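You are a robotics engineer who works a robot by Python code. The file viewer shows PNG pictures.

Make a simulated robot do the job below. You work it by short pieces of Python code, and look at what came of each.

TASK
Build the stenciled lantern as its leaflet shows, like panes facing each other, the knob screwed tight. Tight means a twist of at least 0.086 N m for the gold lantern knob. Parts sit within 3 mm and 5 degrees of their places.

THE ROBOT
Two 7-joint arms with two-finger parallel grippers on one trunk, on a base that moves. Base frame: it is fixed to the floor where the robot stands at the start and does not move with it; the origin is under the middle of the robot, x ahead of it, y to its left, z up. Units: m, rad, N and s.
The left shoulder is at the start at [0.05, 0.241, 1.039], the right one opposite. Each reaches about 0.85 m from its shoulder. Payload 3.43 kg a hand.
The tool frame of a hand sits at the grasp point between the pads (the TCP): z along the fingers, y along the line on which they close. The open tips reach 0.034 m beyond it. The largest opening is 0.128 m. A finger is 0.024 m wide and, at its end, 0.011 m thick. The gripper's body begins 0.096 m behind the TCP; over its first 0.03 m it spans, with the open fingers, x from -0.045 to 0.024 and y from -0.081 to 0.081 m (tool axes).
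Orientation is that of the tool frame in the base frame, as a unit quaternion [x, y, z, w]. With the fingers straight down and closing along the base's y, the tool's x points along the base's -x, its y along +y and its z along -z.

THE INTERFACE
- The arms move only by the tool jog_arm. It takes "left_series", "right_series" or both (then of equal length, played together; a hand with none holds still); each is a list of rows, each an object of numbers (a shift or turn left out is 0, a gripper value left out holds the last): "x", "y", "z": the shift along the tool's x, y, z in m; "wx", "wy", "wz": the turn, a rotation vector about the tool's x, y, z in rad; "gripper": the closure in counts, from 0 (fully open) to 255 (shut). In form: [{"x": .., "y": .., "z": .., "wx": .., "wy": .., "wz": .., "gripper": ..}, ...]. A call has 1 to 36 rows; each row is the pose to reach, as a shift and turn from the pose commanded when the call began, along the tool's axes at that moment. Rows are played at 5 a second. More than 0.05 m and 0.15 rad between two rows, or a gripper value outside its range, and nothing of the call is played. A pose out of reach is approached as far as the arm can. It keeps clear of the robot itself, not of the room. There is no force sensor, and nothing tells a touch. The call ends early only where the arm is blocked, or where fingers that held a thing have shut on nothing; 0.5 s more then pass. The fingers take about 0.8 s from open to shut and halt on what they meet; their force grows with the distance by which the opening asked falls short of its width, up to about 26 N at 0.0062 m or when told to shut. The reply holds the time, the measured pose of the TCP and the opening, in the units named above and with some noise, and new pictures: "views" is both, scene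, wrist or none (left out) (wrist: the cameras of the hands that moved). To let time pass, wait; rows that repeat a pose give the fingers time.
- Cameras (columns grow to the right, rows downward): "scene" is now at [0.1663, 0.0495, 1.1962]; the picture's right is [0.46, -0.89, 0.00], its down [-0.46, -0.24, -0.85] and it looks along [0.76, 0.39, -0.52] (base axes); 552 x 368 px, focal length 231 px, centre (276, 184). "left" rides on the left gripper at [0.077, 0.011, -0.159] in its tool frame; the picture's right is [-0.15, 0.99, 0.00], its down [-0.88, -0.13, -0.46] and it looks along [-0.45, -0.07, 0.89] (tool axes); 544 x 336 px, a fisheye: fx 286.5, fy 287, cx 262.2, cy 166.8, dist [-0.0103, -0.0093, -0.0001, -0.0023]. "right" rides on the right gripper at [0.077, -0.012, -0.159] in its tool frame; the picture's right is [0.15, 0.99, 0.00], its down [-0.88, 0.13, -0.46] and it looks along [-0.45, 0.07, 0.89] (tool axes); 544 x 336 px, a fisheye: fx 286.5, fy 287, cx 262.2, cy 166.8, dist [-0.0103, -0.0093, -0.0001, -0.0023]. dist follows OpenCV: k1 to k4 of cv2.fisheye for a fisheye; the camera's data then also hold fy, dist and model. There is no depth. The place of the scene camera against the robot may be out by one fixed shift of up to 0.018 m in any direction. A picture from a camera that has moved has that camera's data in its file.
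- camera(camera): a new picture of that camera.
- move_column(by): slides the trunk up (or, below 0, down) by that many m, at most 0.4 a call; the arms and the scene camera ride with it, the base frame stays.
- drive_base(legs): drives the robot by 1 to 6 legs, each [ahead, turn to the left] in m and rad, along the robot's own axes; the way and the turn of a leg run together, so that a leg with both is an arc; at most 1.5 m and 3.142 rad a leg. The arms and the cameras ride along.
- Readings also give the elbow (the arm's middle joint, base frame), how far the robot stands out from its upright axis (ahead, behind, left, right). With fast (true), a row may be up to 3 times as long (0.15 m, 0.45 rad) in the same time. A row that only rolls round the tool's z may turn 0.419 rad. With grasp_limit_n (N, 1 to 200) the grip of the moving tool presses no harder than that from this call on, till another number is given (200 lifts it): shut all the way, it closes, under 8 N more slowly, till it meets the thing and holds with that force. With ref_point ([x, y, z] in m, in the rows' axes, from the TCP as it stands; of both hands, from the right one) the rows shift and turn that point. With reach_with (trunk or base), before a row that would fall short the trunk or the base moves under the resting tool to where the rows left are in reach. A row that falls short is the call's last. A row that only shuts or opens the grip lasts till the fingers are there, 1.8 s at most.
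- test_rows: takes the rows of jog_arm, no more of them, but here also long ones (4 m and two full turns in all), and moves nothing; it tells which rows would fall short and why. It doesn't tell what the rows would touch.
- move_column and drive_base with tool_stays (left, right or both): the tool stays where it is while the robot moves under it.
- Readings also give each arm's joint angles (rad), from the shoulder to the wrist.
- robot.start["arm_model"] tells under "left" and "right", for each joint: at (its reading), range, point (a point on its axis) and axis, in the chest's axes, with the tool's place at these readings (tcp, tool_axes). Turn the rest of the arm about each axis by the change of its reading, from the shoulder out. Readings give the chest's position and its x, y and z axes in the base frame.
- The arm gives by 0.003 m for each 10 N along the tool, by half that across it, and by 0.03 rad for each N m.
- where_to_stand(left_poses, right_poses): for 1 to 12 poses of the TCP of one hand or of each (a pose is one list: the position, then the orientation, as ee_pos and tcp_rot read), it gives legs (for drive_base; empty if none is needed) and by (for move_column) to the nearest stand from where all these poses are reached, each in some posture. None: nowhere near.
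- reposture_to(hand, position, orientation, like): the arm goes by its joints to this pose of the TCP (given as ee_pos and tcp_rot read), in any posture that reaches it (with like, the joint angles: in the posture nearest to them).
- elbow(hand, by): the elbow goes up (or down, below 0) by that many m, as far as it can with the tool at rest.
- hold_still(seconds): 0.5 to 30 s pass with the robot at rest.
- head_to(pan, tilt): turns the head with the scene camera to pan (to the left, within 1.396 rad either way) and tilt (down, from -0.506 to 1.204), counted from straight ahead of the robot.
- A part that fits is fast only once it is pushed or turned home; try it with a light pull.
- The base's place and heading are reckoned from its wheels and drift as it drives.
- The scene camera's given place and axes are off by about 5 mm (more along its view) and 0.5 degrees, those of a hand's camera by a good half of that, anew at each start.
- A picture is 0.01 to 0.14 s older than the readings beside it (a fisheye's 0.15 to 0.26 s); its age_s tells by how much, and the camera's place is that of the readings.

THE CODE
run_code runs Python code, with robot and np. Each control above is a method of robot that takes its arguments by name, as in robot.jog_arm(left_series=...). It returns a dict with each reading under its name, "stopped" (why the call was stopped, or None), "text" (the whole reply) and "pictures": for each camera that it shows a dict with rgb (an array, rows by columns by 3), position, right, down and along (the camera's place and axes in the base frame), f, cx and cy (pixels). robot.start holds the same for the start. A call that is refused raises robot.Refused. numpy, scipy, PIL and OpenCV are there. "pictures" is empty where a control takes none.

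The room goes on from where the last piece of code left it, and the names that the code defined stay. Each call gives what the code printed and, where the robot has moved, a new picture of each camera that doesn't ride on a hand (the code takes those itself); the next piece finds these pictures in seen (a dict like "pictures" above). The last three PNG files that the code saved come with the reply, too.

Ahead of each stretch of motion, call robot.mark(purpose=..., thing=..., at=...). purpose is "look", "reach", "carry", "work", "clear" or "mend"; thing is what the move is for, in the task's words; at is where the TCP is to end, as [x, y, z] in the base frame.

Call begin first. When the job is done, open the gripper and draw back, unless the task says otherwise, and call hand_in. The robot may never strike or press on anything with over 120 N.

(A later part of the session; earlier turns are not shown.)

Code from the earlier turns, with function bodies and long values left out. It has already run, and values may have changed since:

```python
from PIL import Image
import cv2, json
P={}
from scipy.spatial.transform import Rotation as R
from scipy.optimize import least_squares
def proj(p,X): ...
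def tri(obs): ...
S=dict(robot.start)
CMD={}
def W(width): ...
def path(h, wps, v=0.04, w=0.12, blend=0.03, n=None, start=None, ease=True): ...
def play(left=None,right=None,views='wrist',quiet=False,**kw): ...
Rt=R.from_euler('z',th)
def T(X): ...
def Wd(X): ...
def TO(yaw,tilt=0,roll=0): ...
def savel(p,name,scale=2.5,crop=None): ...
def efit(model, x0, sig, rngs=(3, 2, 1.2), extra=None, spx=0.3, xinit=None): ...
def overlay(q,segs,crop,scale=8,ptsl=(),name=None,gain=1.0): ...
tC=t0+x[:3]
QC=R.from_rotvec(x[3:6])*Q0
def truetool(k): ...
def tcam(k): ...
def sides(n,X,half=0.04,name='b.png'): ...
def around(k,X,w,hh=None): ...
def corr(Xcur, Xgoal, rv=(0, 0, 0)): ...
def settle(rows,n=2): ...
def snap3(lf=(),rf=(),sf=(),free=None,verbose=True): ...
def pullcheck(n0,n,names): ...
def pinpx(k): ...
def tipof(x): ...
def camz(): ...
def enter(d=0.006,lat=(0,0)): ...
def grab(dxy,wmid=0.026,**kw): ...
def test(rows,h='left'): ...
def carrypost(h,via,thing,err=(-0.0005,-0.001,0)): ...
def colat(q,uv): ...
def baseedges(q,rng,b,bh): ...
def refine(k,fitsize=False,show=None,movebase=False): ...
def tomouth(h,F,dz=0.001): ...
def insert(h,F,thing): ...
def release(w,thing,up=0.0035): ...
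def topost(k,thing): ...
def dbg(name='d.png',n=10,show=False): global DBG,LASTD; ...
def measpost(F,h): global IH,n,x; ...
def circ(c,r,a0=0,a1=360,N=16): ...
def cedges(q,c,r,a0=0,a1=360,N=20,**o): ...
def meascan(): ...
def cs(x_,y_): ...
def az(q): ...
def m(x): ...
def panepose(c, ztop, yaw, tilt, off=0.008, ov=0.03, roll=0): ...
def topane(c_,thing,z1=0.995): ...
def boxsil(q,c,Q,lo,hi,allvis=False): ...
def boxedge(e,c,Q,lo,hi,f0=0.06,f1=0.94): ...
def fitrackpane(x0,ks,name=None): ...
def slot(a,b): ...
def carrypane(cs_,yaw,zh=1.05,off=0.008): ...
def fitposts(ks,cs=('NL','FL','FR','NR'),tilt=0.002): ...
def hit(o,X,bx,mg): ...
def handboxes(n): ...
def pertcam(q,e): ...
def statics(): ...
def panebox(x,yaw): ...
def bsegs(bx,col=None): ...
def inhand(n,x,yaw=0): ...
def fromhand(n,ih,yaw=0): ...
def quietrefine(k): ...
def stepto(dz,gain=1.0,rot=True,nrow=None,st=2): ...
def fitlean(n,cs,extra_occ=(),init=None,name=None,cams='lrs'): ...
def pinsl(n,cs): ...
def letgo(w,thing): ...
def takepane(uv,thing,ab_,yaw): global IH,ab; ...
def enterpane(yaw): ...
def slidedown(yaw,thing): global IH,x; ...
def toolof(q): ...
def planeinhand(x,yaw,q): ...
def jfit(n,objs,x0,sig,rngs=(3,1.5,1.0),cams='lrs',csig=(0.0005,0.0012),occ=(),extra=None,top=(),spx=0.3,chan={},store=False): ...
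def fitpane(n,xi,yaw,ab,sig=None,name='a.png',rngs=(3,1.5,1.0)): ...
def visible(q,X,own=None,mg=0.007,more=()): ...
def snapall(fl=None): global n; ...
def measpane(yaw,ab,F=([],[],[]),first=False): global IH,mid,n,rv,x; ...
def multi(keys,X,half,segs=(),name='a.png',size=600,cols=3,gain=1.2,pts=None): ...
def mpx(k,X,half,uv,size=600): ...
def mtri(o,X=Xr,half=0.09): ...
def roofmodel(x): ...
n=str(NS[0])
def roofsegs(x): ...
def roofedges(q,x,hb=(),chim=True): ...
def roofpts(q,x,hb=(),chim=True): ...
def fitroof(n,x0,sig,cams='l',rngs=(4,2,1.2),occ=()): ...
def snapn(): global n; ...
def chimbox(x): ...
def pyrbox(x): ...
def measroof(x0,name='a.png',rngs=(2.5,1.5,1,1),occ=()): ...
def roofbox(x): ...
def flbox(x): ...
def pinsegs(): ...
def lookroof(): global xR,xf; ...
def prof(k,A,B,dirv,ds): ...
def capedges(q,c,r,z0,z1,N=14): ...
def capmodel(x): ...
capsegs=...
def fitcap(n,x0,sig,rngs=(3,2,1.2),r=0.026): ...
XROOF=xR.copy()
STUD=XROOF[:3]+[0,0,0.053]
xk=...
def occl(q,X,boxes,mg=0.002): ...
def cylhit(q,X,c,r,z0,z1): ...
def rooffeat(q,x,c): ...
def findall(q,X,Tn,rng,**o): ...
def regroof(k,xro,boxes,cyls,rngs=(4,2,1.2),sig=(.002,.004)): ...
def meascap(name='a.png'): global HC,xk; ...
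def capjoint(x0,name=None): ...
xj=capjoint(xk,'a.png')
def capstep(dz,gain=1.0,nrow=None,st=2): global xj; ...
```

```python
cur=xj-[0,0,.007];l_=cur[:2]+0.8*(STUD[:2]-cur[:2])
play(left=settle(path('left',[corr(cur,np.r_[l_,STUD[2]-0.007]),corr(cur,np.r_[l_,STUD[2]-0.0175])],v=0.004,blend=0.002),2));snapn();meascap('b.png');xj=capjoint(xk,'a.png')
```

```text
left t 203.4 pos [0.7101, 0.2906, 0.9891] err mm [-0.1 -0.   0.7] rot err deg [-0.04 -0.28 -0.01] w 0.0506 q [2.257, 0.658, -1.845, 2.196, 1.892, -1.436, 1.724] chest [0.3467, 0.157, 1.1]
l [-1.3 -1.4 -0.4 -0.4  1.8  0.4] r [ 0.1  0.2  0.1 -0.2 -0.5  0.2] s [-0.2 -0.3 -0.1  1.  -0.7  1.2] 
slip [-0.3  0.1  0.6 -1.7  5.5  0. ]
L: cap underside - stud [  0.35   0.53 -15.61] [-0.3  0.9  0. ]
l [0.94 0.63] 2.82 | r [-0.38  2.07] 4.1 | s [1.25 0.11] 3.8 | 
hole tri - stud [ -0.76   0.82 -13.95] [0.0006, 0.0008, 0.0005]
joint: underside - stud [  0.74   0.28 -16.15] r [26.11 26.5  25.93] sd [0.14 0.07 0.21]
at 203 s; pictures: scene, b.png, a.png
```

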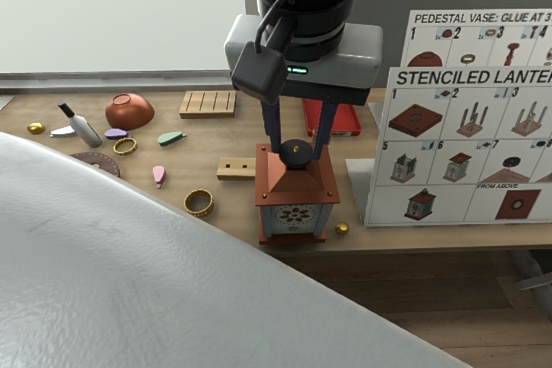

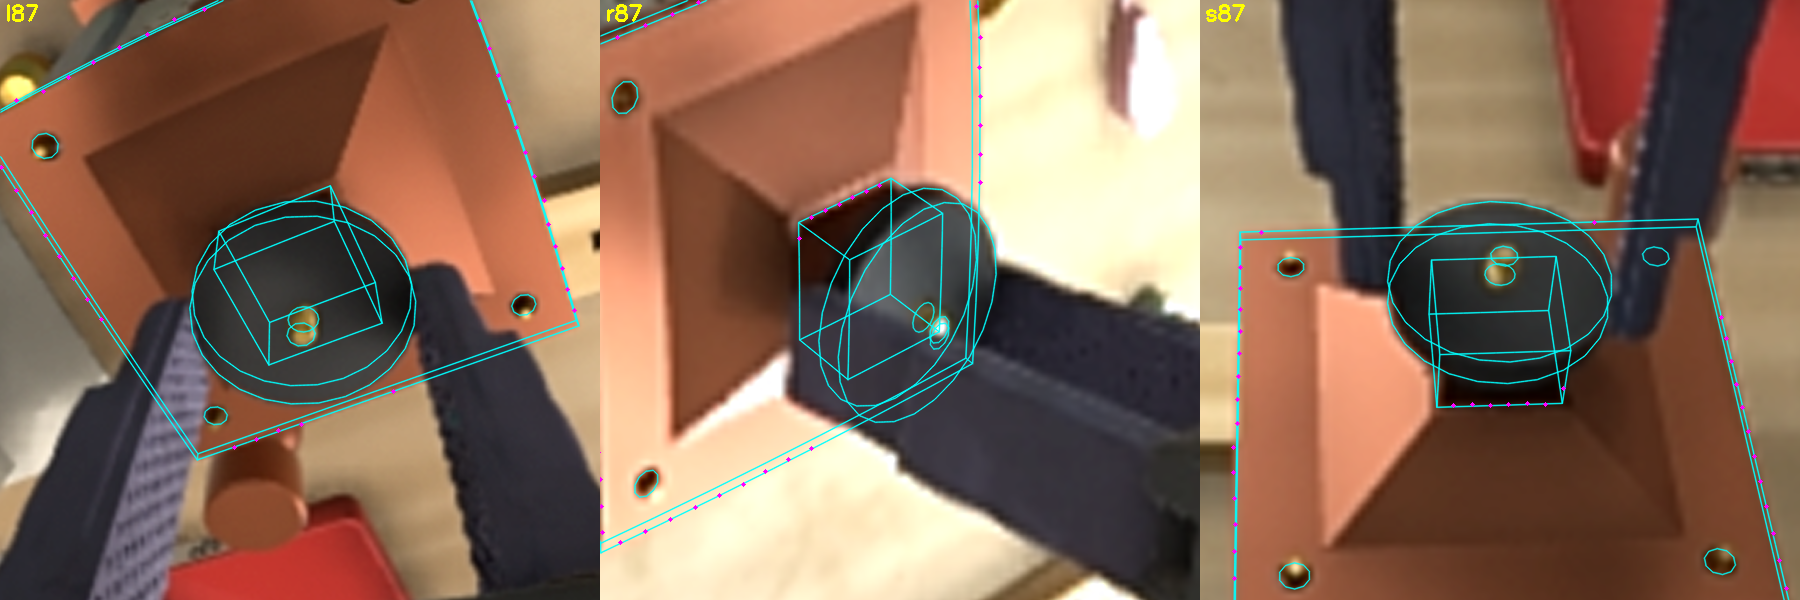

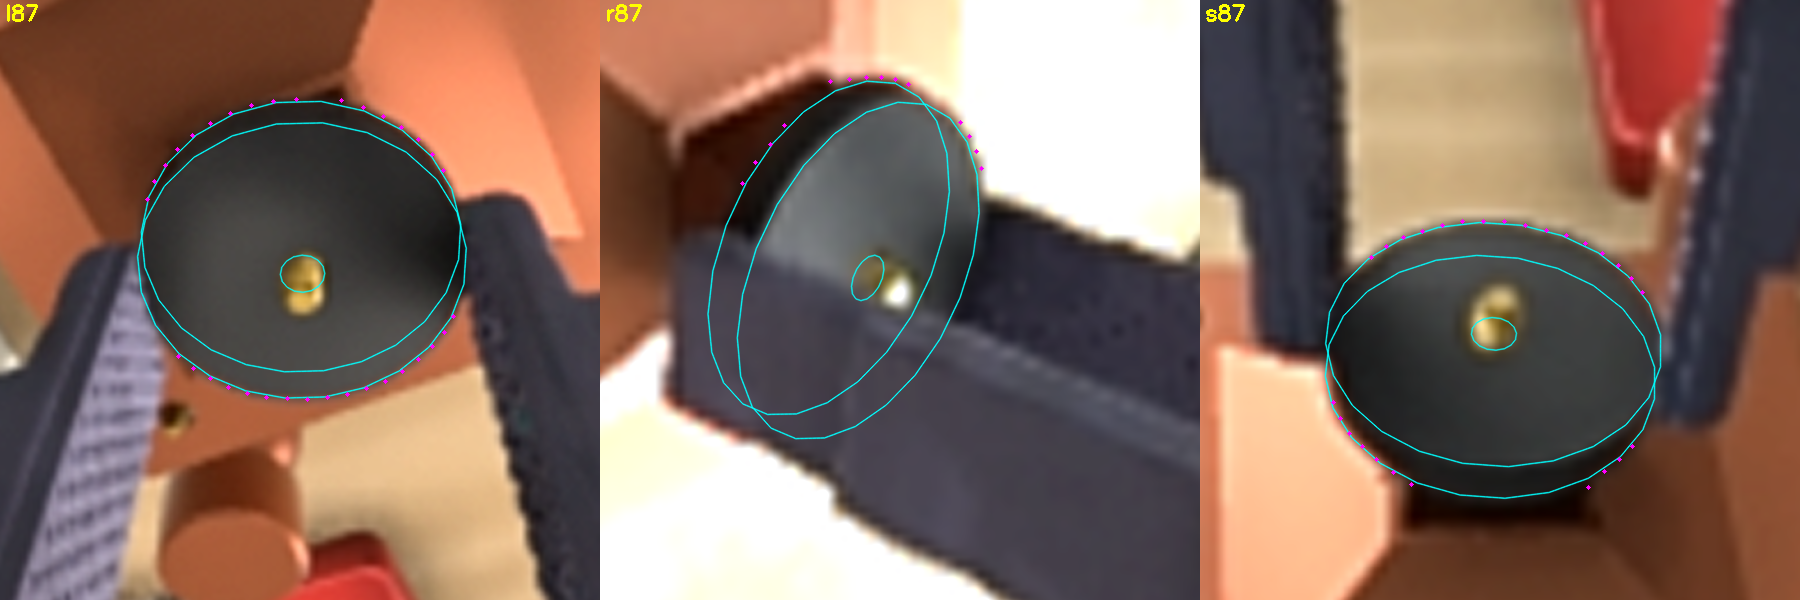

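```python
Xk=np.array([0.72,-0.207,0.77]);res=[]
for k in P:
    if k[0] not in 'lr' or not k[1:].isdigit(): continue
    q=tcam(k);u=proj(q,Xk)[0]
    if 12<u[0]<532 and 12<u[1]<240 and k[0]=='l': res.append((k,round(float(np.linalg.norm(q['position']-Xk)),2),(q['position']-Xk).round(2).tolist()))
print(res)
multi(['l9','l12','l18','l24','l30','l36','l48','l67','l74','r75','s75','s1'],Xk,0.03,cols=4,size=450,gain=1.4)
print({k:(T(P[k]['position']).round(2).tolist()) for k in ['scene','left','right','lg','s1','s2','r3','s3','s4','r75','s75']})
savel(P['r'+n],'b.png',2.5)
```

```text
[('l3', 0.62, [0.12, 0.37, 0.48]), ('l5', 0.55, [0.18, 0.32, 0.41]), ('l9', 0.32, [0.1, 0.13, 0.27]), ('l10', 0.32, [0.1, 0.13, 0.27]), ('l11', 0.32, [0.1, 0.13, 0.27]), ('l12', 0.3, [0.1, 0.13, 0.25]), ('l13', 0.3, [0.1, 0.13, 0.26]), ('l14', 0.3, [0.1, 0.13, 0.26]), ('l15', 0.31, [0.1, 0.13, 0.27]), ('l16', 0.31, [0.1, 0.13, 0.26]), ('l17', 0.29, [0.1, 0.13, 0.24]), ('l18', 0.29, [0.1, 0.13, 0.24]), ('l20', 0.36, [0.0, 0.23, 0.27]), ('l21', 0.35, [0.0, 0.22, 0.27]), ('l22', 0.35, [0.0, 0.22, 0.27]), ('l23', 0.35, [0.0, 0.23, 0.27]), ('l24', 0.34, [0.0, 0.23, 0.25]), ('l26', 0.37, [0.1, 0.23, 0.27]), ('l27', 0.37, [0.1, 0.23, 0.27]), ('l28', 0.37, [0.1, 0.23, 0.27]), ('l29', 0.37, [0.1, 0.23, 0.27]), ('l31', 0.36, [0.18, 0.19, 0.25]), ('l32', 0.3, [0.0, 0.13, 0.27]), ('l33', 0.3, [-0.0, 0.13, 0.27]), ('l34', 0.29, [-0.0, 0.13, 0.27]), ('l35', 0.29, [0.0, 0.13, 0.27]), ('l36', 0.28, [0.0, 0.12, 0.25]), ('l39', 0.3, [0.05, 0.18, 0.24]), ('l40', 0.3, [0.05, 0.18, 0.24]), ('l41', 0.3, [0.05, 0.18, 0.24]), ('l43', 0.48, [0.1, 0.22, 0.41]), ('l44', 0.47, [0.1, 0.22, 0.4]), ('l45', 0.47, [0.1, 0.22, 0.4]), ('l46', 0.46, [0.1, 0.22, 0.39]), ('l47', 0.4, [0.1, 0.22, 0.32]), ('l48', 0.36, [0.1, 0.22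, 0.27]), ('l49', 0.36, [0.1, 0.22, 0.27]), ('l51', 0.47, [0.0, 0.22, 0.41]), ('l52', 0.46, [0.0, 0.22, 0.4]), ('l53', 0.45, [0.0, 0.22, 0.4]), ('l54', 0.45, [0.0, 0.22, 0.4]), ('l55', 0.45, [0.0, 0.22, 0.39]), ('l56', 0.39, [-0.0, 0.22, 0.32]), ('l57', 0.35, [-0.0, 0.22, 0.27]), ('l66', 0.33, [-0.08, 0.06, 0.32]), ('l67', 0.29, [-0.08, 0.06, 0.27]), ('l69', 0.45, [-0.08, 0.16, 0.41]), ('l70', 0.44, [-0.08, 0.16, 0.4]), ('l71', 0.44, [-0.08, 0.16, 0.4]), ('l72', 0.43, [-0.08, 0.16, 0.39]), ('l73', 0.37, [-0.08, 0.16, 0.32]), ('l74', 0.32, [-0.08, 0.16, 0.27]), ('l77', 0.4, [-0.04, 0.11, 0.38]), ('l78', 0.38, [-0.04, 0.11, 0.37]), ('l79', 0.38, [-0.04, 0.11, 0.36]), ('l80', 0.38, [-0.04, 0.11, 0.36]), ('l84', 0.42, [-0.07, 0.14, 0.38]), ('l85', 0.41, [-0.07, 0.14, 0.38]), ('l86', 0.4, [-0.06, 0.14, 0.37]), ('l87', 0.39, [-0.06, 0.14, 0.36])]
{'scene': [0.17, -0.04, 1.2], 'left': [0.45, 0.2, 1.19], 'right': [0.25, -0.15, 1.16], 'lg': [1.03, 0.19, 1.02], 's1': [0.15, -0.1, 1.21], 's2': [0.15, -0.1, 1.27], 'r3': [0.5, -0.37, 1.26], 's3': [0.53, -0.13, 1.27], 's4': [0.52, -0.08, 1.22], 'r75': [0.5, -0.37, 1.26], 's75': [0.52, -0.08, 1.22]}
at 203 s; pictures: a.png, b.png
```

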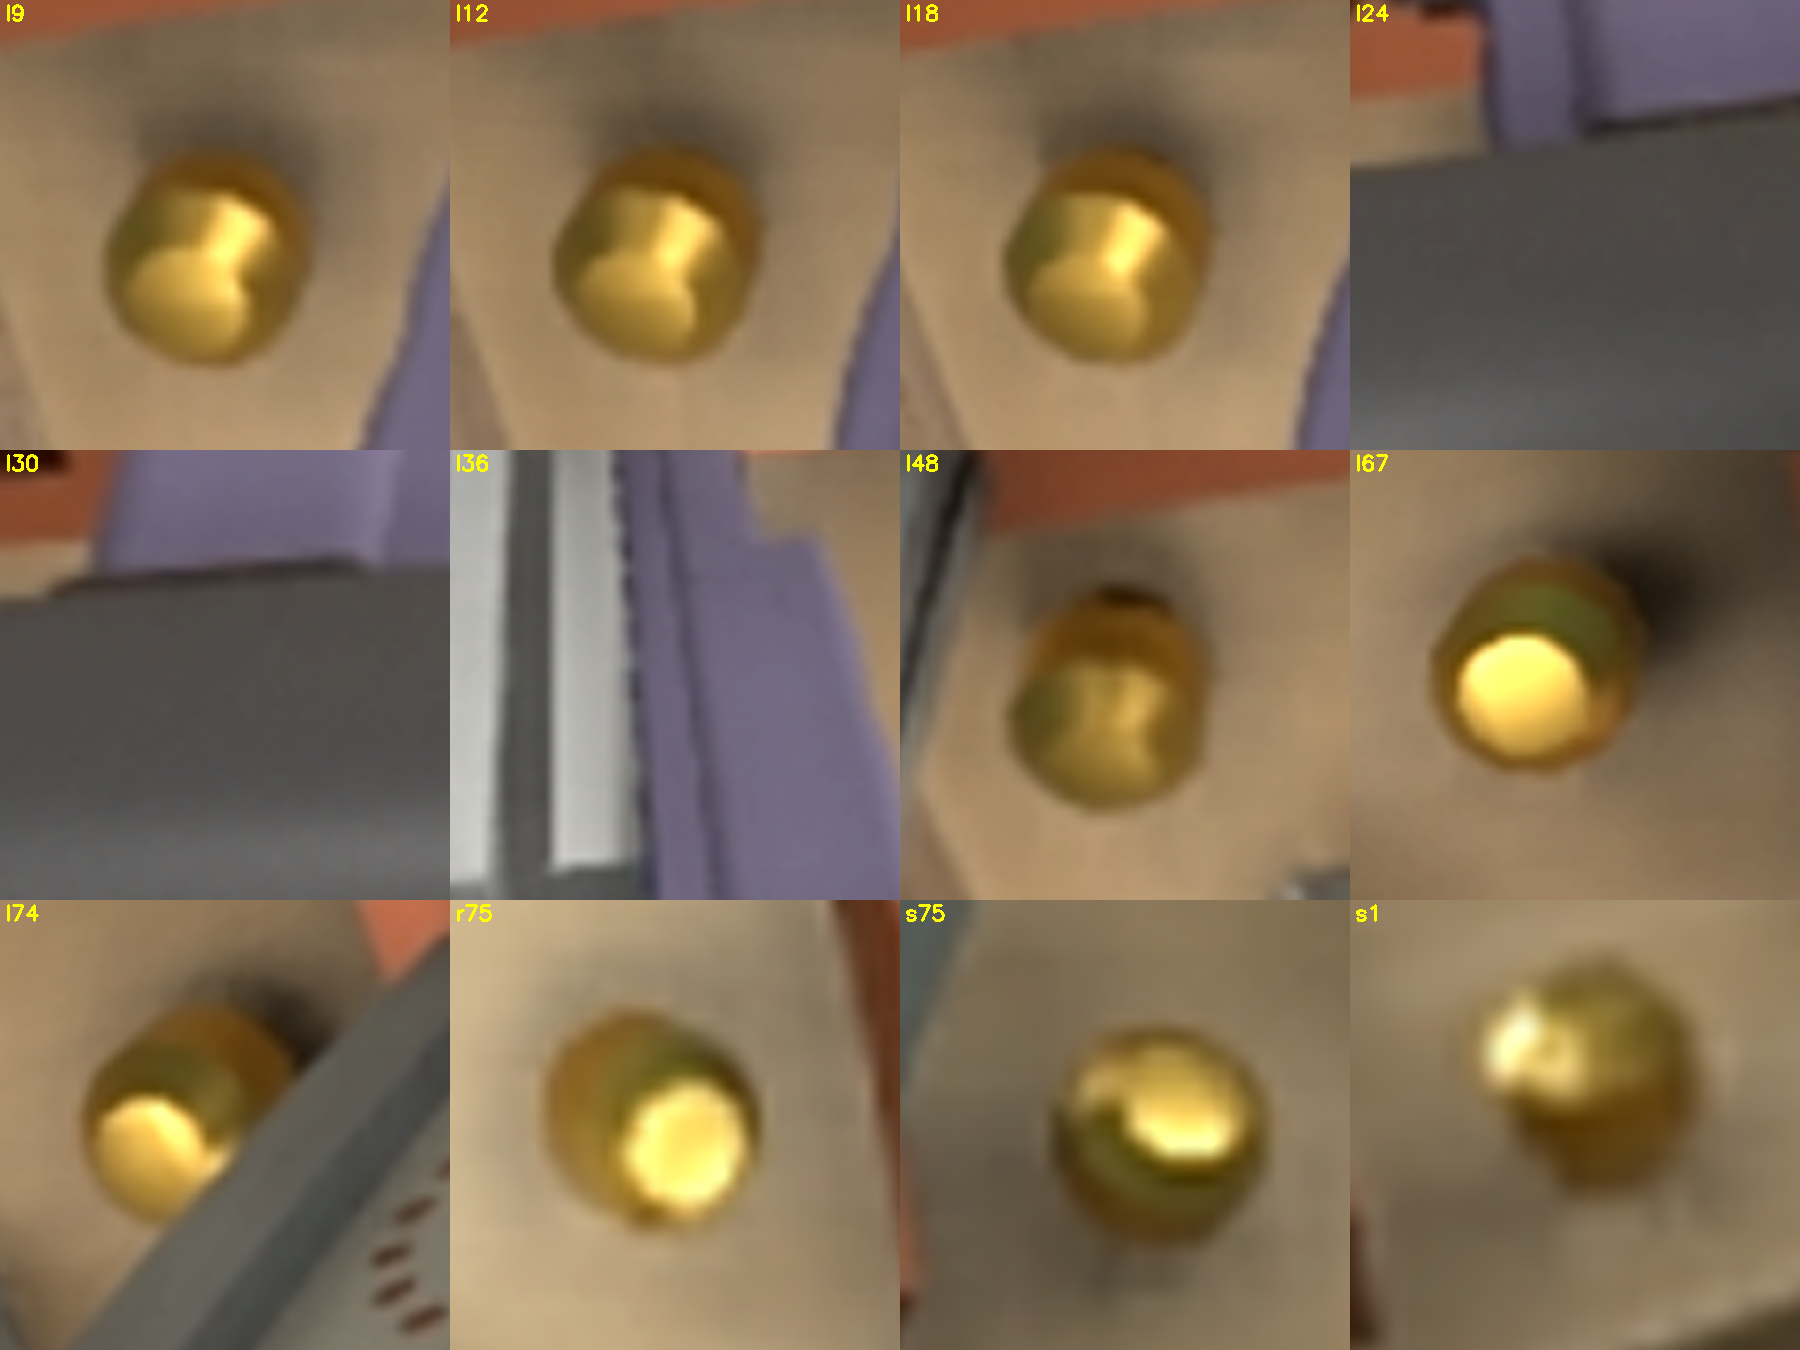

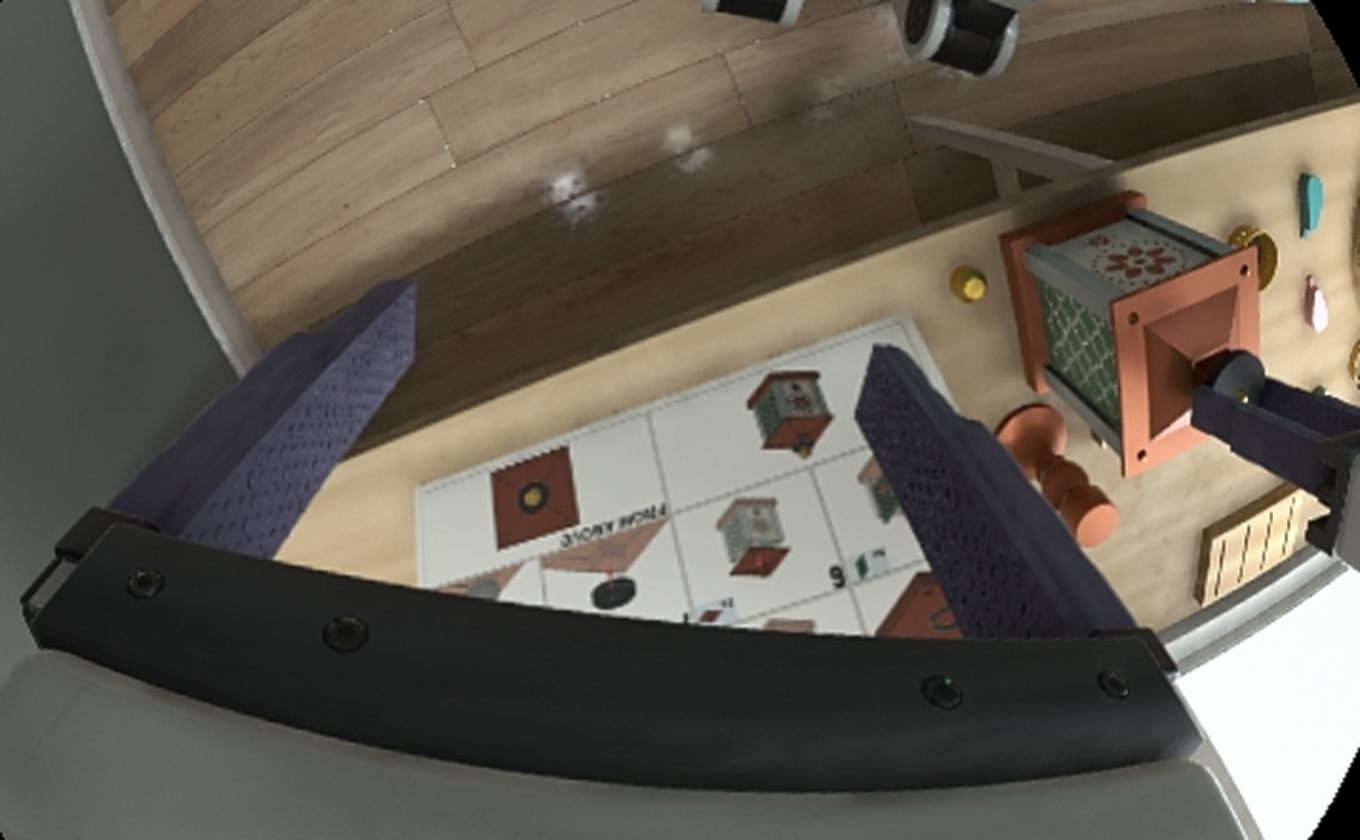

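```python
o={'l9':(186,302),'l12':(636,302),'l18':(1086,302),'l67':(1522,696),'l74':(152,1148),'r75':(684,1145),'s75':(1183,1105)}
KT,rs=tri([(tcam(k),*mpx(k,Xk,0.03,uv,450)) for k,uv in o.items()]);print(KT,rs)
def knobsil(q,c,prof,N=32,Q=None):
    # support points of a body of revolution as seen by q; c = top centre, prof = [(r,dz)]
    Q=Q or R.identity();d=Q.inv().apply(c-[0,0,.012]-q['position']);d/=np.linalg.norm(d);e1=np.cross(d,[0,0,1]);e1/=np.linalg.norm(e1);e2=np.cross(e1,d);X=[];Tn=[]
    for a in np.linspace(0,2*np.pi,N,endpoint=False)+0.05:
        u=np.cos(a)*e1+np.sin(a)*e2;h_=np.r_[u[:2],0];hn=np.linalg.norm(h_);j=np.argmax([r*hn+z*u[2] for r,z in prof]);X.append(prof[j][0]*h_/hn+[0,0,prof[j][1]]);Tn.append(np.cross([0,0,1],h_/hn))
    return c+Q.apply(np.array(X)),Q.apply(np.array(Tn))
ks=['l9','l12','l18','l48','l67','r75','s75','l49'];QS={k:tcam(k) for k in ks}
def kprof(x): return [(x[0],0),(x[1],x[2]),(x[3],x[4]),(x[5],x[6])]
def kmodel(x):
    o=[]
    for k,q in QS.items():
        X,Tn=knobsil(q,x[:3],kprof(x[3:]));o+=[(q,a,a+1e-3*t_,dict(n=1)) for a,t_ in zip(X,Tn)]
        if k in('l67','r75'): o+=cedges(q,x[:3],x[3],N=16)
    return o
xkn,sd,ms,info=efit(kmodel,np.r_[KT,.008,.013,-.008,.013,-.019,.008,0.758-KT[2]],[.001]*3+[.002]*6+[.0005],rngs=(2,1.5,1.2));print(xkn.round(4),sd.round(4))
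def knobsegs(c,Q=None):
    Q=Q or R.identity();return [(c+Q.apply(a),c+Q.apply(b)) for r,z in KP for a,b in circ([0,0,z],r,N=20)]
KP=kprof(xkn[3:]);KT=xkn[:3]
multi(['l9','l18','l48','l49','l67','l74','r75','s75','s1','s2','right','scene'],Xk,0.03,knobsegs(KT),cols=4,size=450,gain=1.4)
multi(['scene','s1','s2','right'],np.array([0.82,-0.62,0.88]),0.12,name='b.png',cols=2,size=700,gain=1.2)
```

```text
[ 0.7167 -0.2108  0.7828] [0.0003, 0.0001, 0.0004, 0.0005, 0.0007, 0.0005, 0.0002]
[ 0.717  -0.2109  0.7835  0.0078  0.013  -0.0059  0.013  -0.018   0.0088
 -0.0265] [0.     0.0001 0.0002 0.0001 0.     0.0002 0.0001 0.0005 0.0004 0.0006]
at 203 s; pictures: a.png, b.png
```

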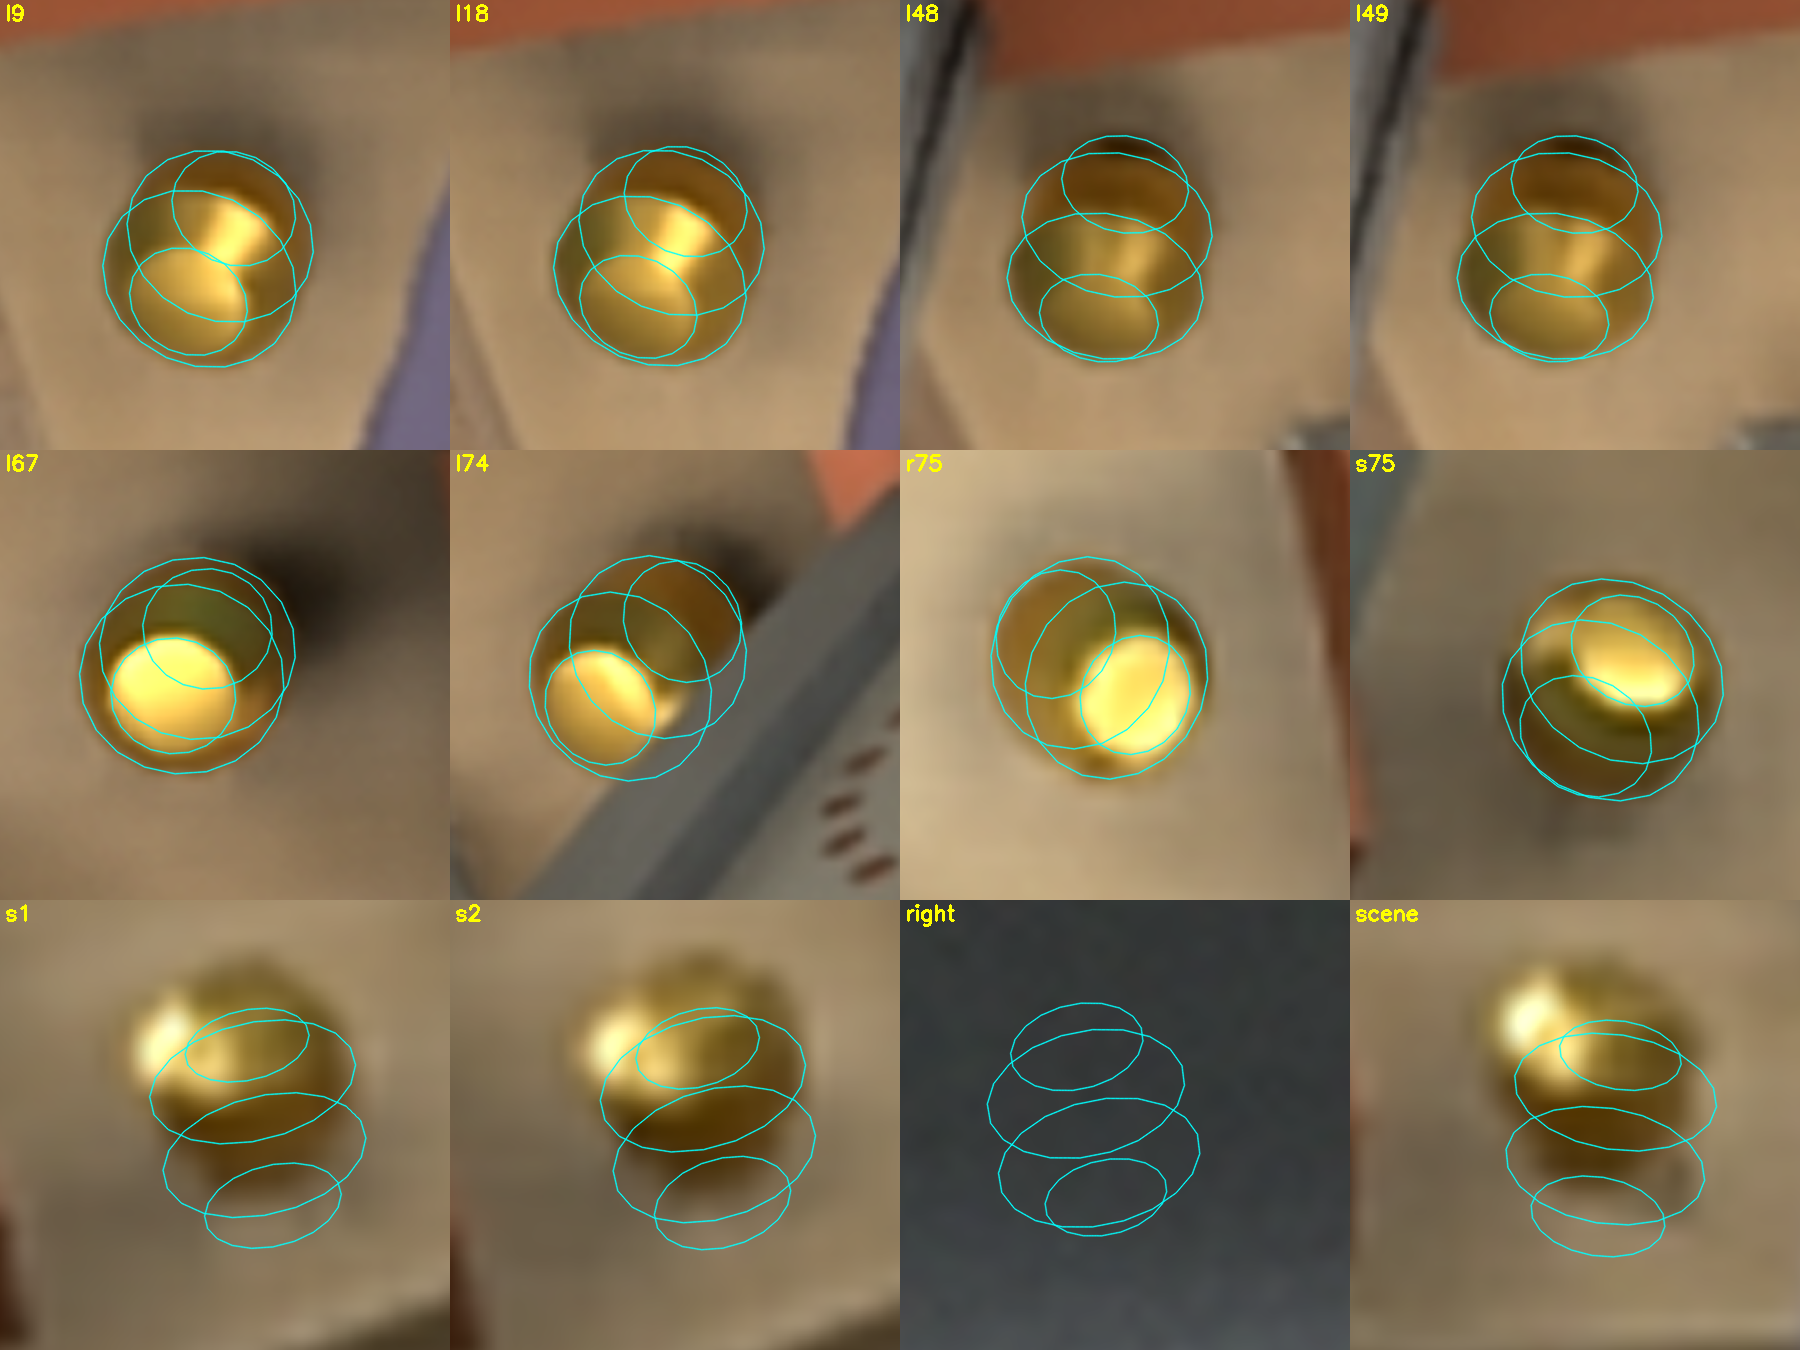

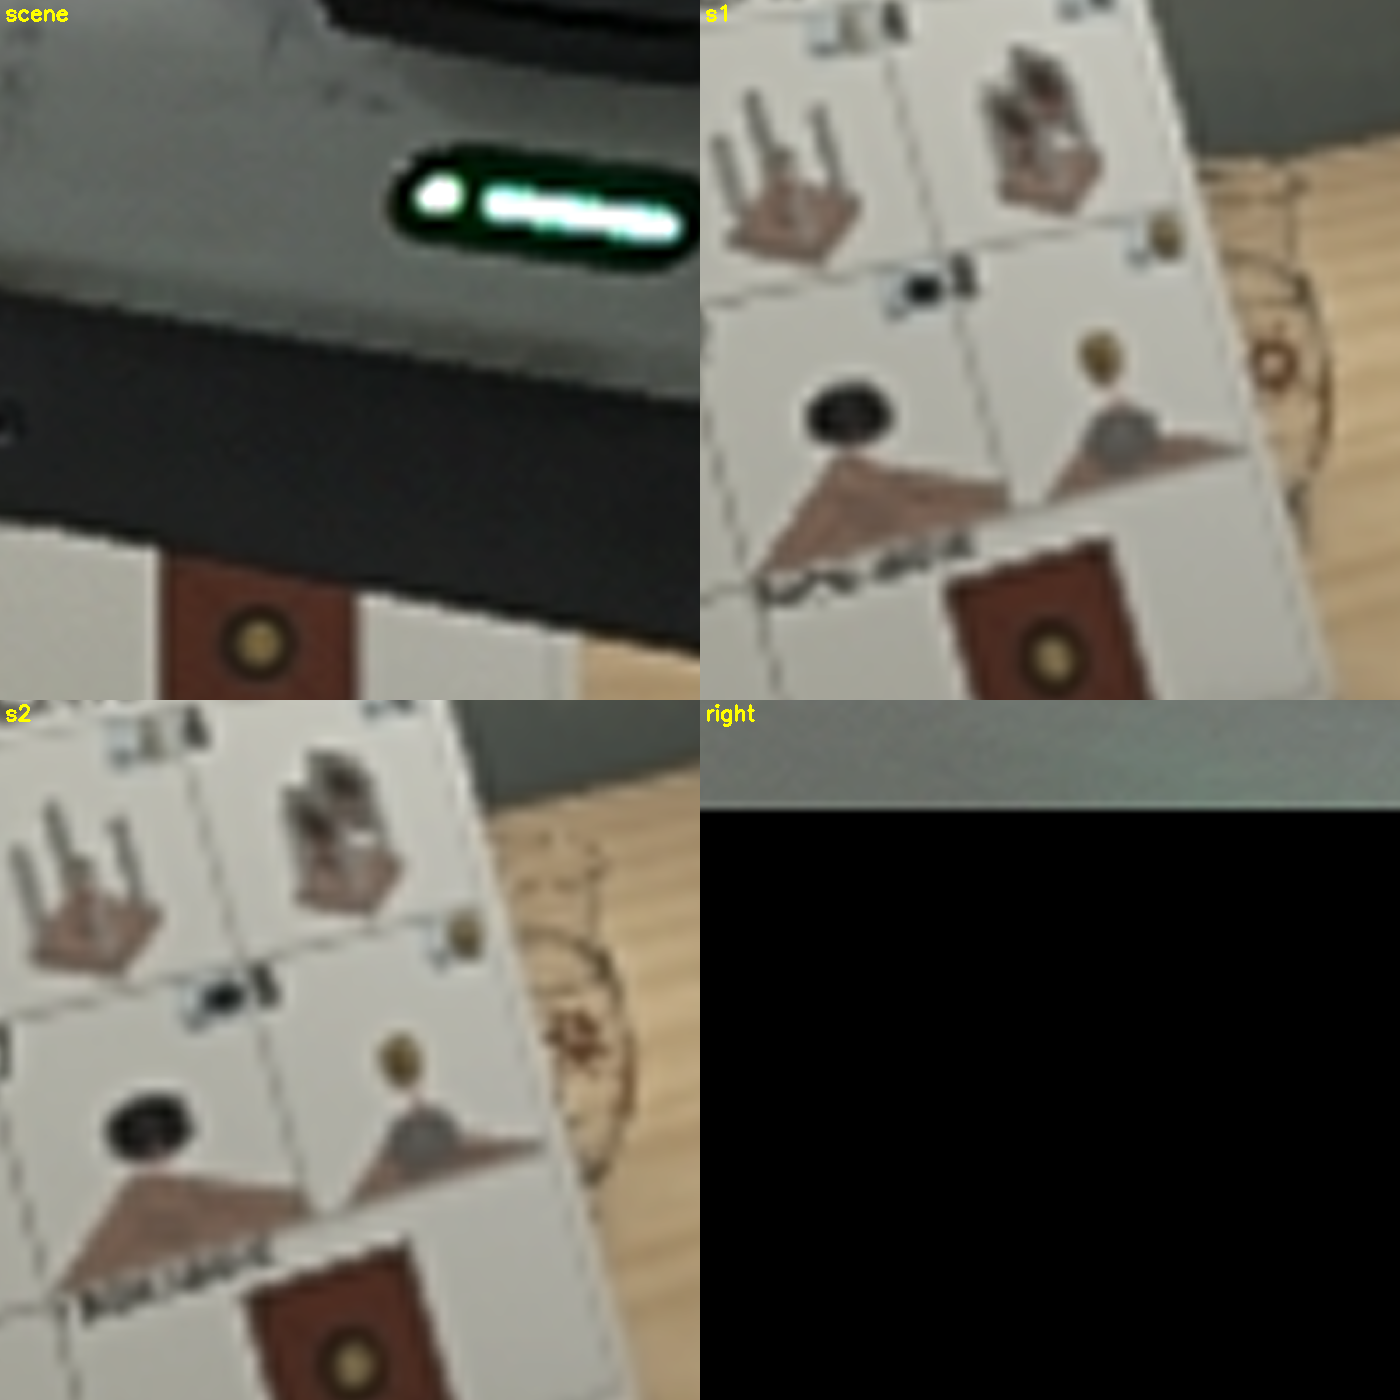

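```python
print(tC,QC.as_matrix().round(2))
def toolT(k):
    p,Q=truetool(k);return T(p),Rt.inv()*Q
HB={'cam':(tC,QC,[-.021,-.021,-.032],[.021,.021,0.0]),'body':(np.zeros(3),R.identity(),[-.045,-.081,-.126],[.024,.081,-.096]),'body2':(np.zeros(3),R.identity(),[-.045,-.081,-.165],[.024,.081,-.126])}
def hsegs(nn):
    p,Q=toolT('l'+nn);return sum([bsegs((p+Q.apply(b[0]),Q*b[1],b[2],b[3]),(255,255,0) if k=='cam' else (0,255,255)) for k,b in HB.items()],[])
ims=[]
for k in('s36','s18','s74','r36','r74','r41'):
    p,Q=toolT('l'+k[1:]);X=p+Q.apply([0.03,0,-.15]);multi([k],X,0.12,hsegs(k[1:]),name='t.png',cols=1,size=640,gain=1.6);ims.append(np.array(Image.open('t.png')))
Image.fromarray(np.vstack([np.hstack(ims[:3]),np.hstack(ims[3:])])).save('a.png')
import os;os.remove('t.png')
Image.fromarray(np.vstack([np.hstack([cv2.resize(P[k]['rgb'][:336,:544],None,fx=1.75,fy=1.75,interpolation=cv2.INTER_CUBIC) for k in r_]) for r_ in(('l67','l77'),('s75','r75'))])).save('b.png')
```

```text
[ 0.0773  0.0124 -0.1607] [[-0.15 -0.88 -0.45]
 [ 0.99 -0.13 -0.07]
 [ 0.   -0.46  0.89]]
at 203 s; pictures: a.png, b.png
```

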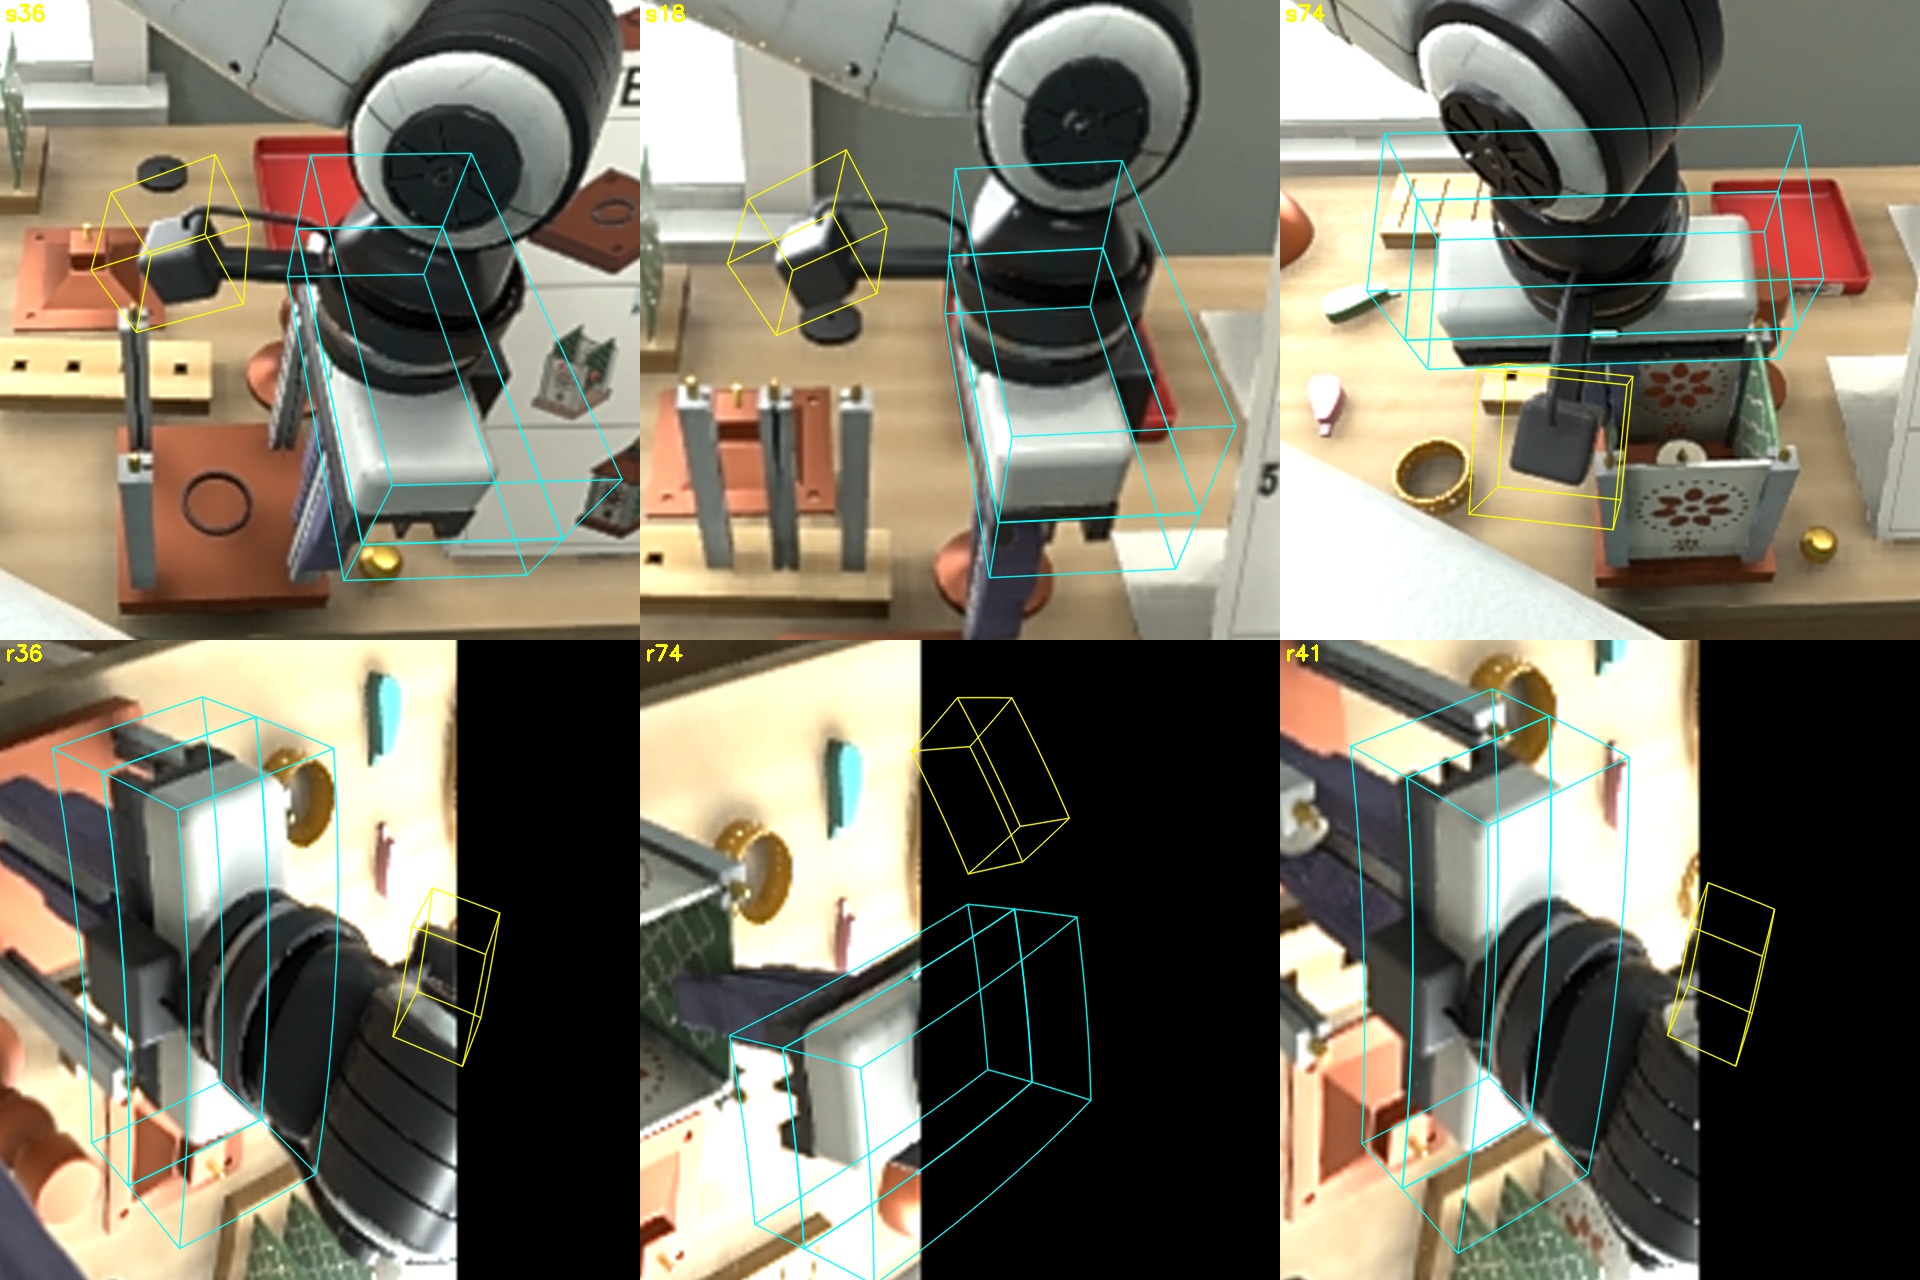

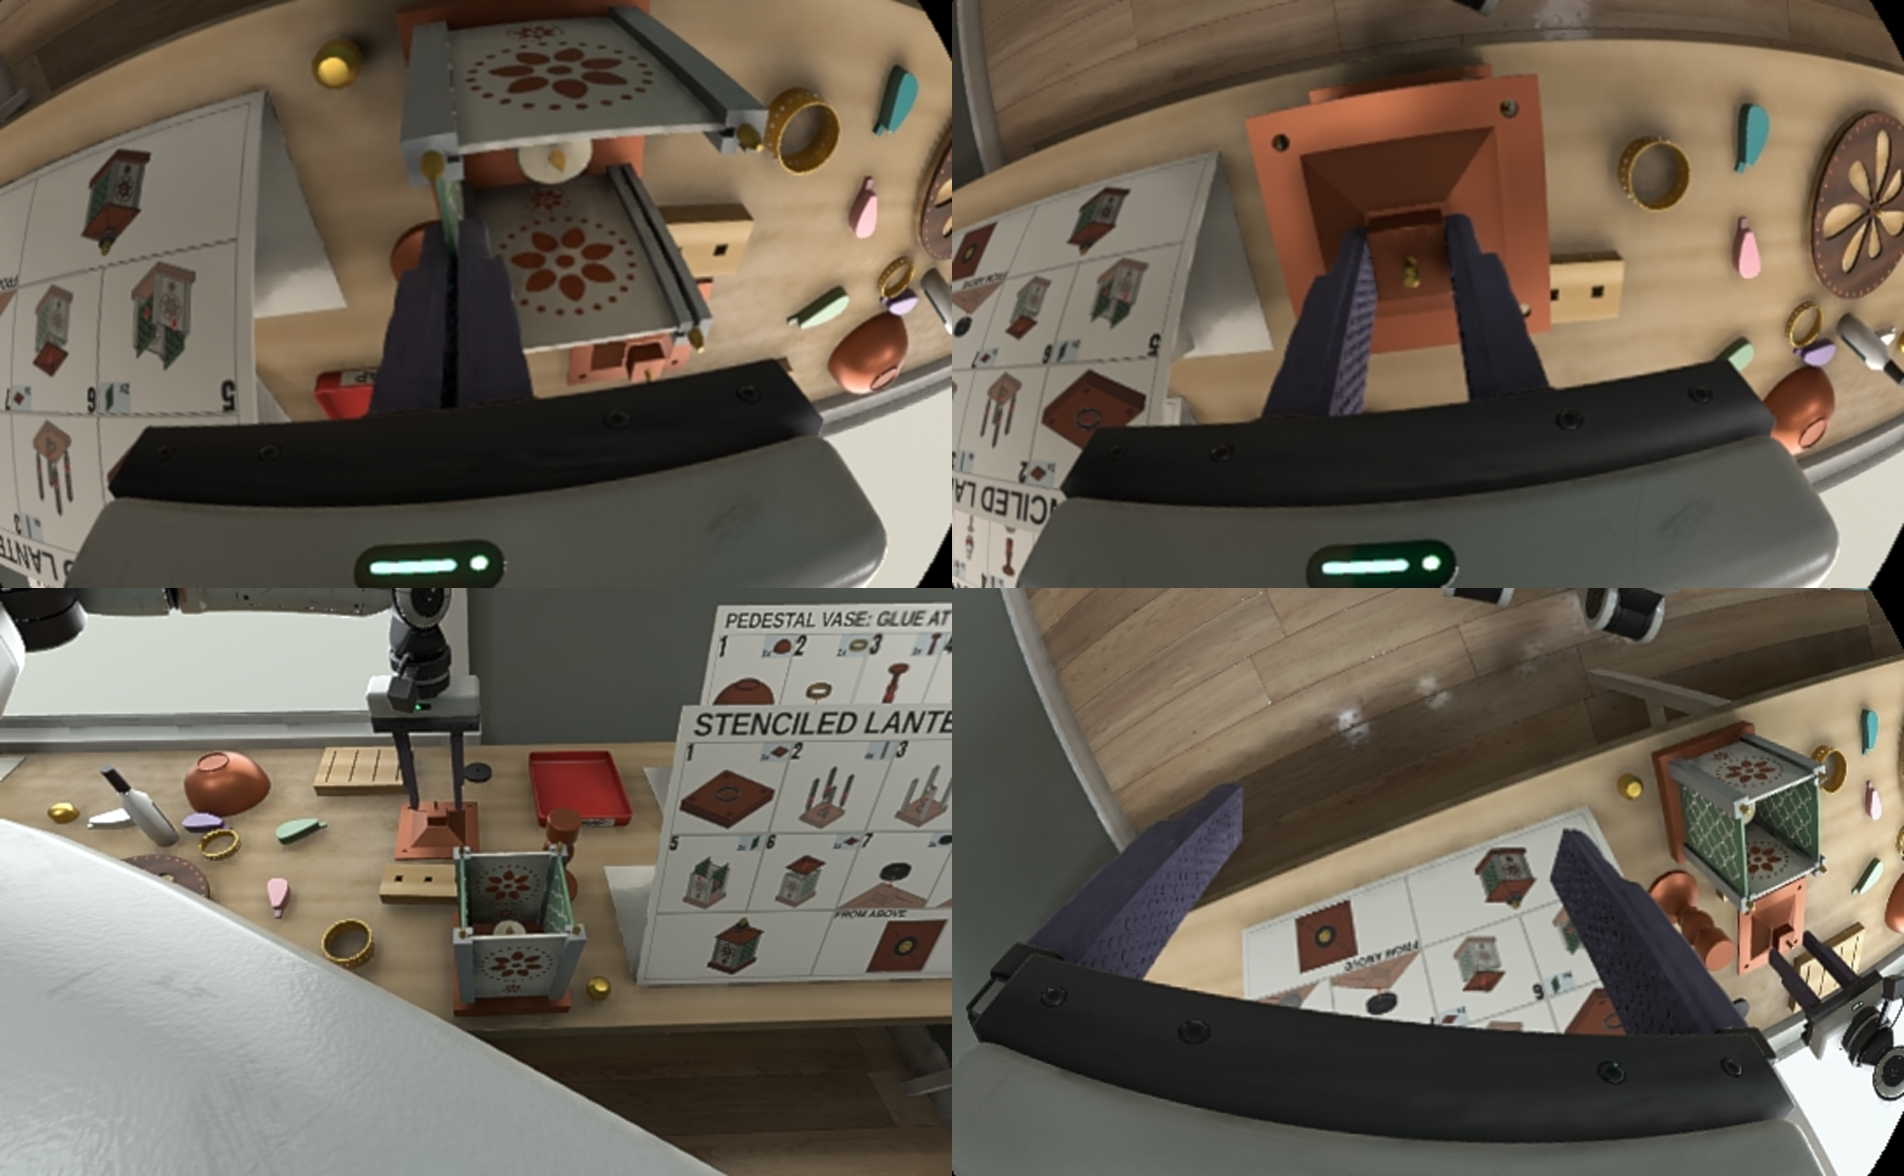

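```python
XCAP=xj.copy();HB={'cam':(tC,QC,[-.0125,-.0125,-.026],[.0125,.0125,0.0]),'body':(np.zeros(3),R.identity(),[-.024,-.068,-.156],[.024,.068,-.11]),'mot':(np.zeros(3),R.identity(),[-.045,-.025,-.156],[-.024,.025,-.115])}
pc,Q=CMD['left'];Qk=TO(-82,0);pk=Wd([KT[0]+0.001,KT[1]+0.001,0.833])
rows=path('left',[(pc+[0,0,0.032],Q,W(0.066)),(Wd([0.735,-0.17,1.025]),TO(-55,4),W(0.056)),(pk+[0,0,0.14],Qk,W(0.048)),(pk,Qk)],v=0.024,w=0.13,blend=0.02)
rows=[(a,b,min(c,W(0.066)) if i<5 else c) for i,(a,b,c) in enumerate(rows)]
for r_ in rows: print(T(r_[0]).round(3),round(r_[2]),end=' ')
r=test(rows+[(pk-[0,0,0.03],Qk,None)])
if 'every row' in r['text']:
    letgo(0.066,'black cap')
    robot.mark(purpose='reach',thing='gold lantern knob',at=(pk-[0,0,0.03]).tolist());play(left=settle(rows,2));snapn();print(S['left_elbow'],T(S['left_elbow']))
    overlay(tcam('l'+n),knobsegs(KT)+roofsegs(XROOF),(0,0,544,336),3,name='a.png');print(toolT('l'+n)[0])
    sides(n,np.array([0.735,-0.17,0.9]),0.17)
```

```text
[ 0.76  -0.104  0.994] 124 [ 0.76  -0.105  1.009] 124 [ 0.758 -0.111  1.02 ] 124 [ 0.753 -0.122  1.022] 124 [ 0.749 -0.134  1.023] 124 [ 0.744 -0.146  1.023] 136 [ 0.74  -0.157  1.024] 140 [ 0.735 -0.169  1.022] 143 [ 0.731 -0.179  1.013] 147 [ 0.727 -0.19   0.999] 151 [ 0.722 -0.2    0.985] 156 [ 0.719 -0.208  0.969] 159 [ 0.718 -0.21   0.948] 159 [ 0.718 -0.21   0.924] 159 [ 0.718 -0.21   0.901] 159 [ 0.718 -0.21   0.878] 159 [ 0.718 -0.21   0.855] 159 [ 0.718 -0.21   0.839] 159 [ 0.718 -0.21   0.833] 159 TEST every row is in reach
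left t 208.5 pos [0.7275, 0.1787, 0.8317] err mm [ 0.8  1.1 -1.3] rot err deg [-0.1  -0.21 -0.08] w 0.0471 q [1.777, 0.286, -1.89, 1.864, 1.689, -1.267, 0.632] chest [0.347, 0.1571, 1.0998]
[0.6967, 0.464, 1.1531] [0.8354 0.0532 1.1531]
[ 0.7176 -0.2087  0.8317]
at 209 s; pictures: scene, a.png, b.png
```

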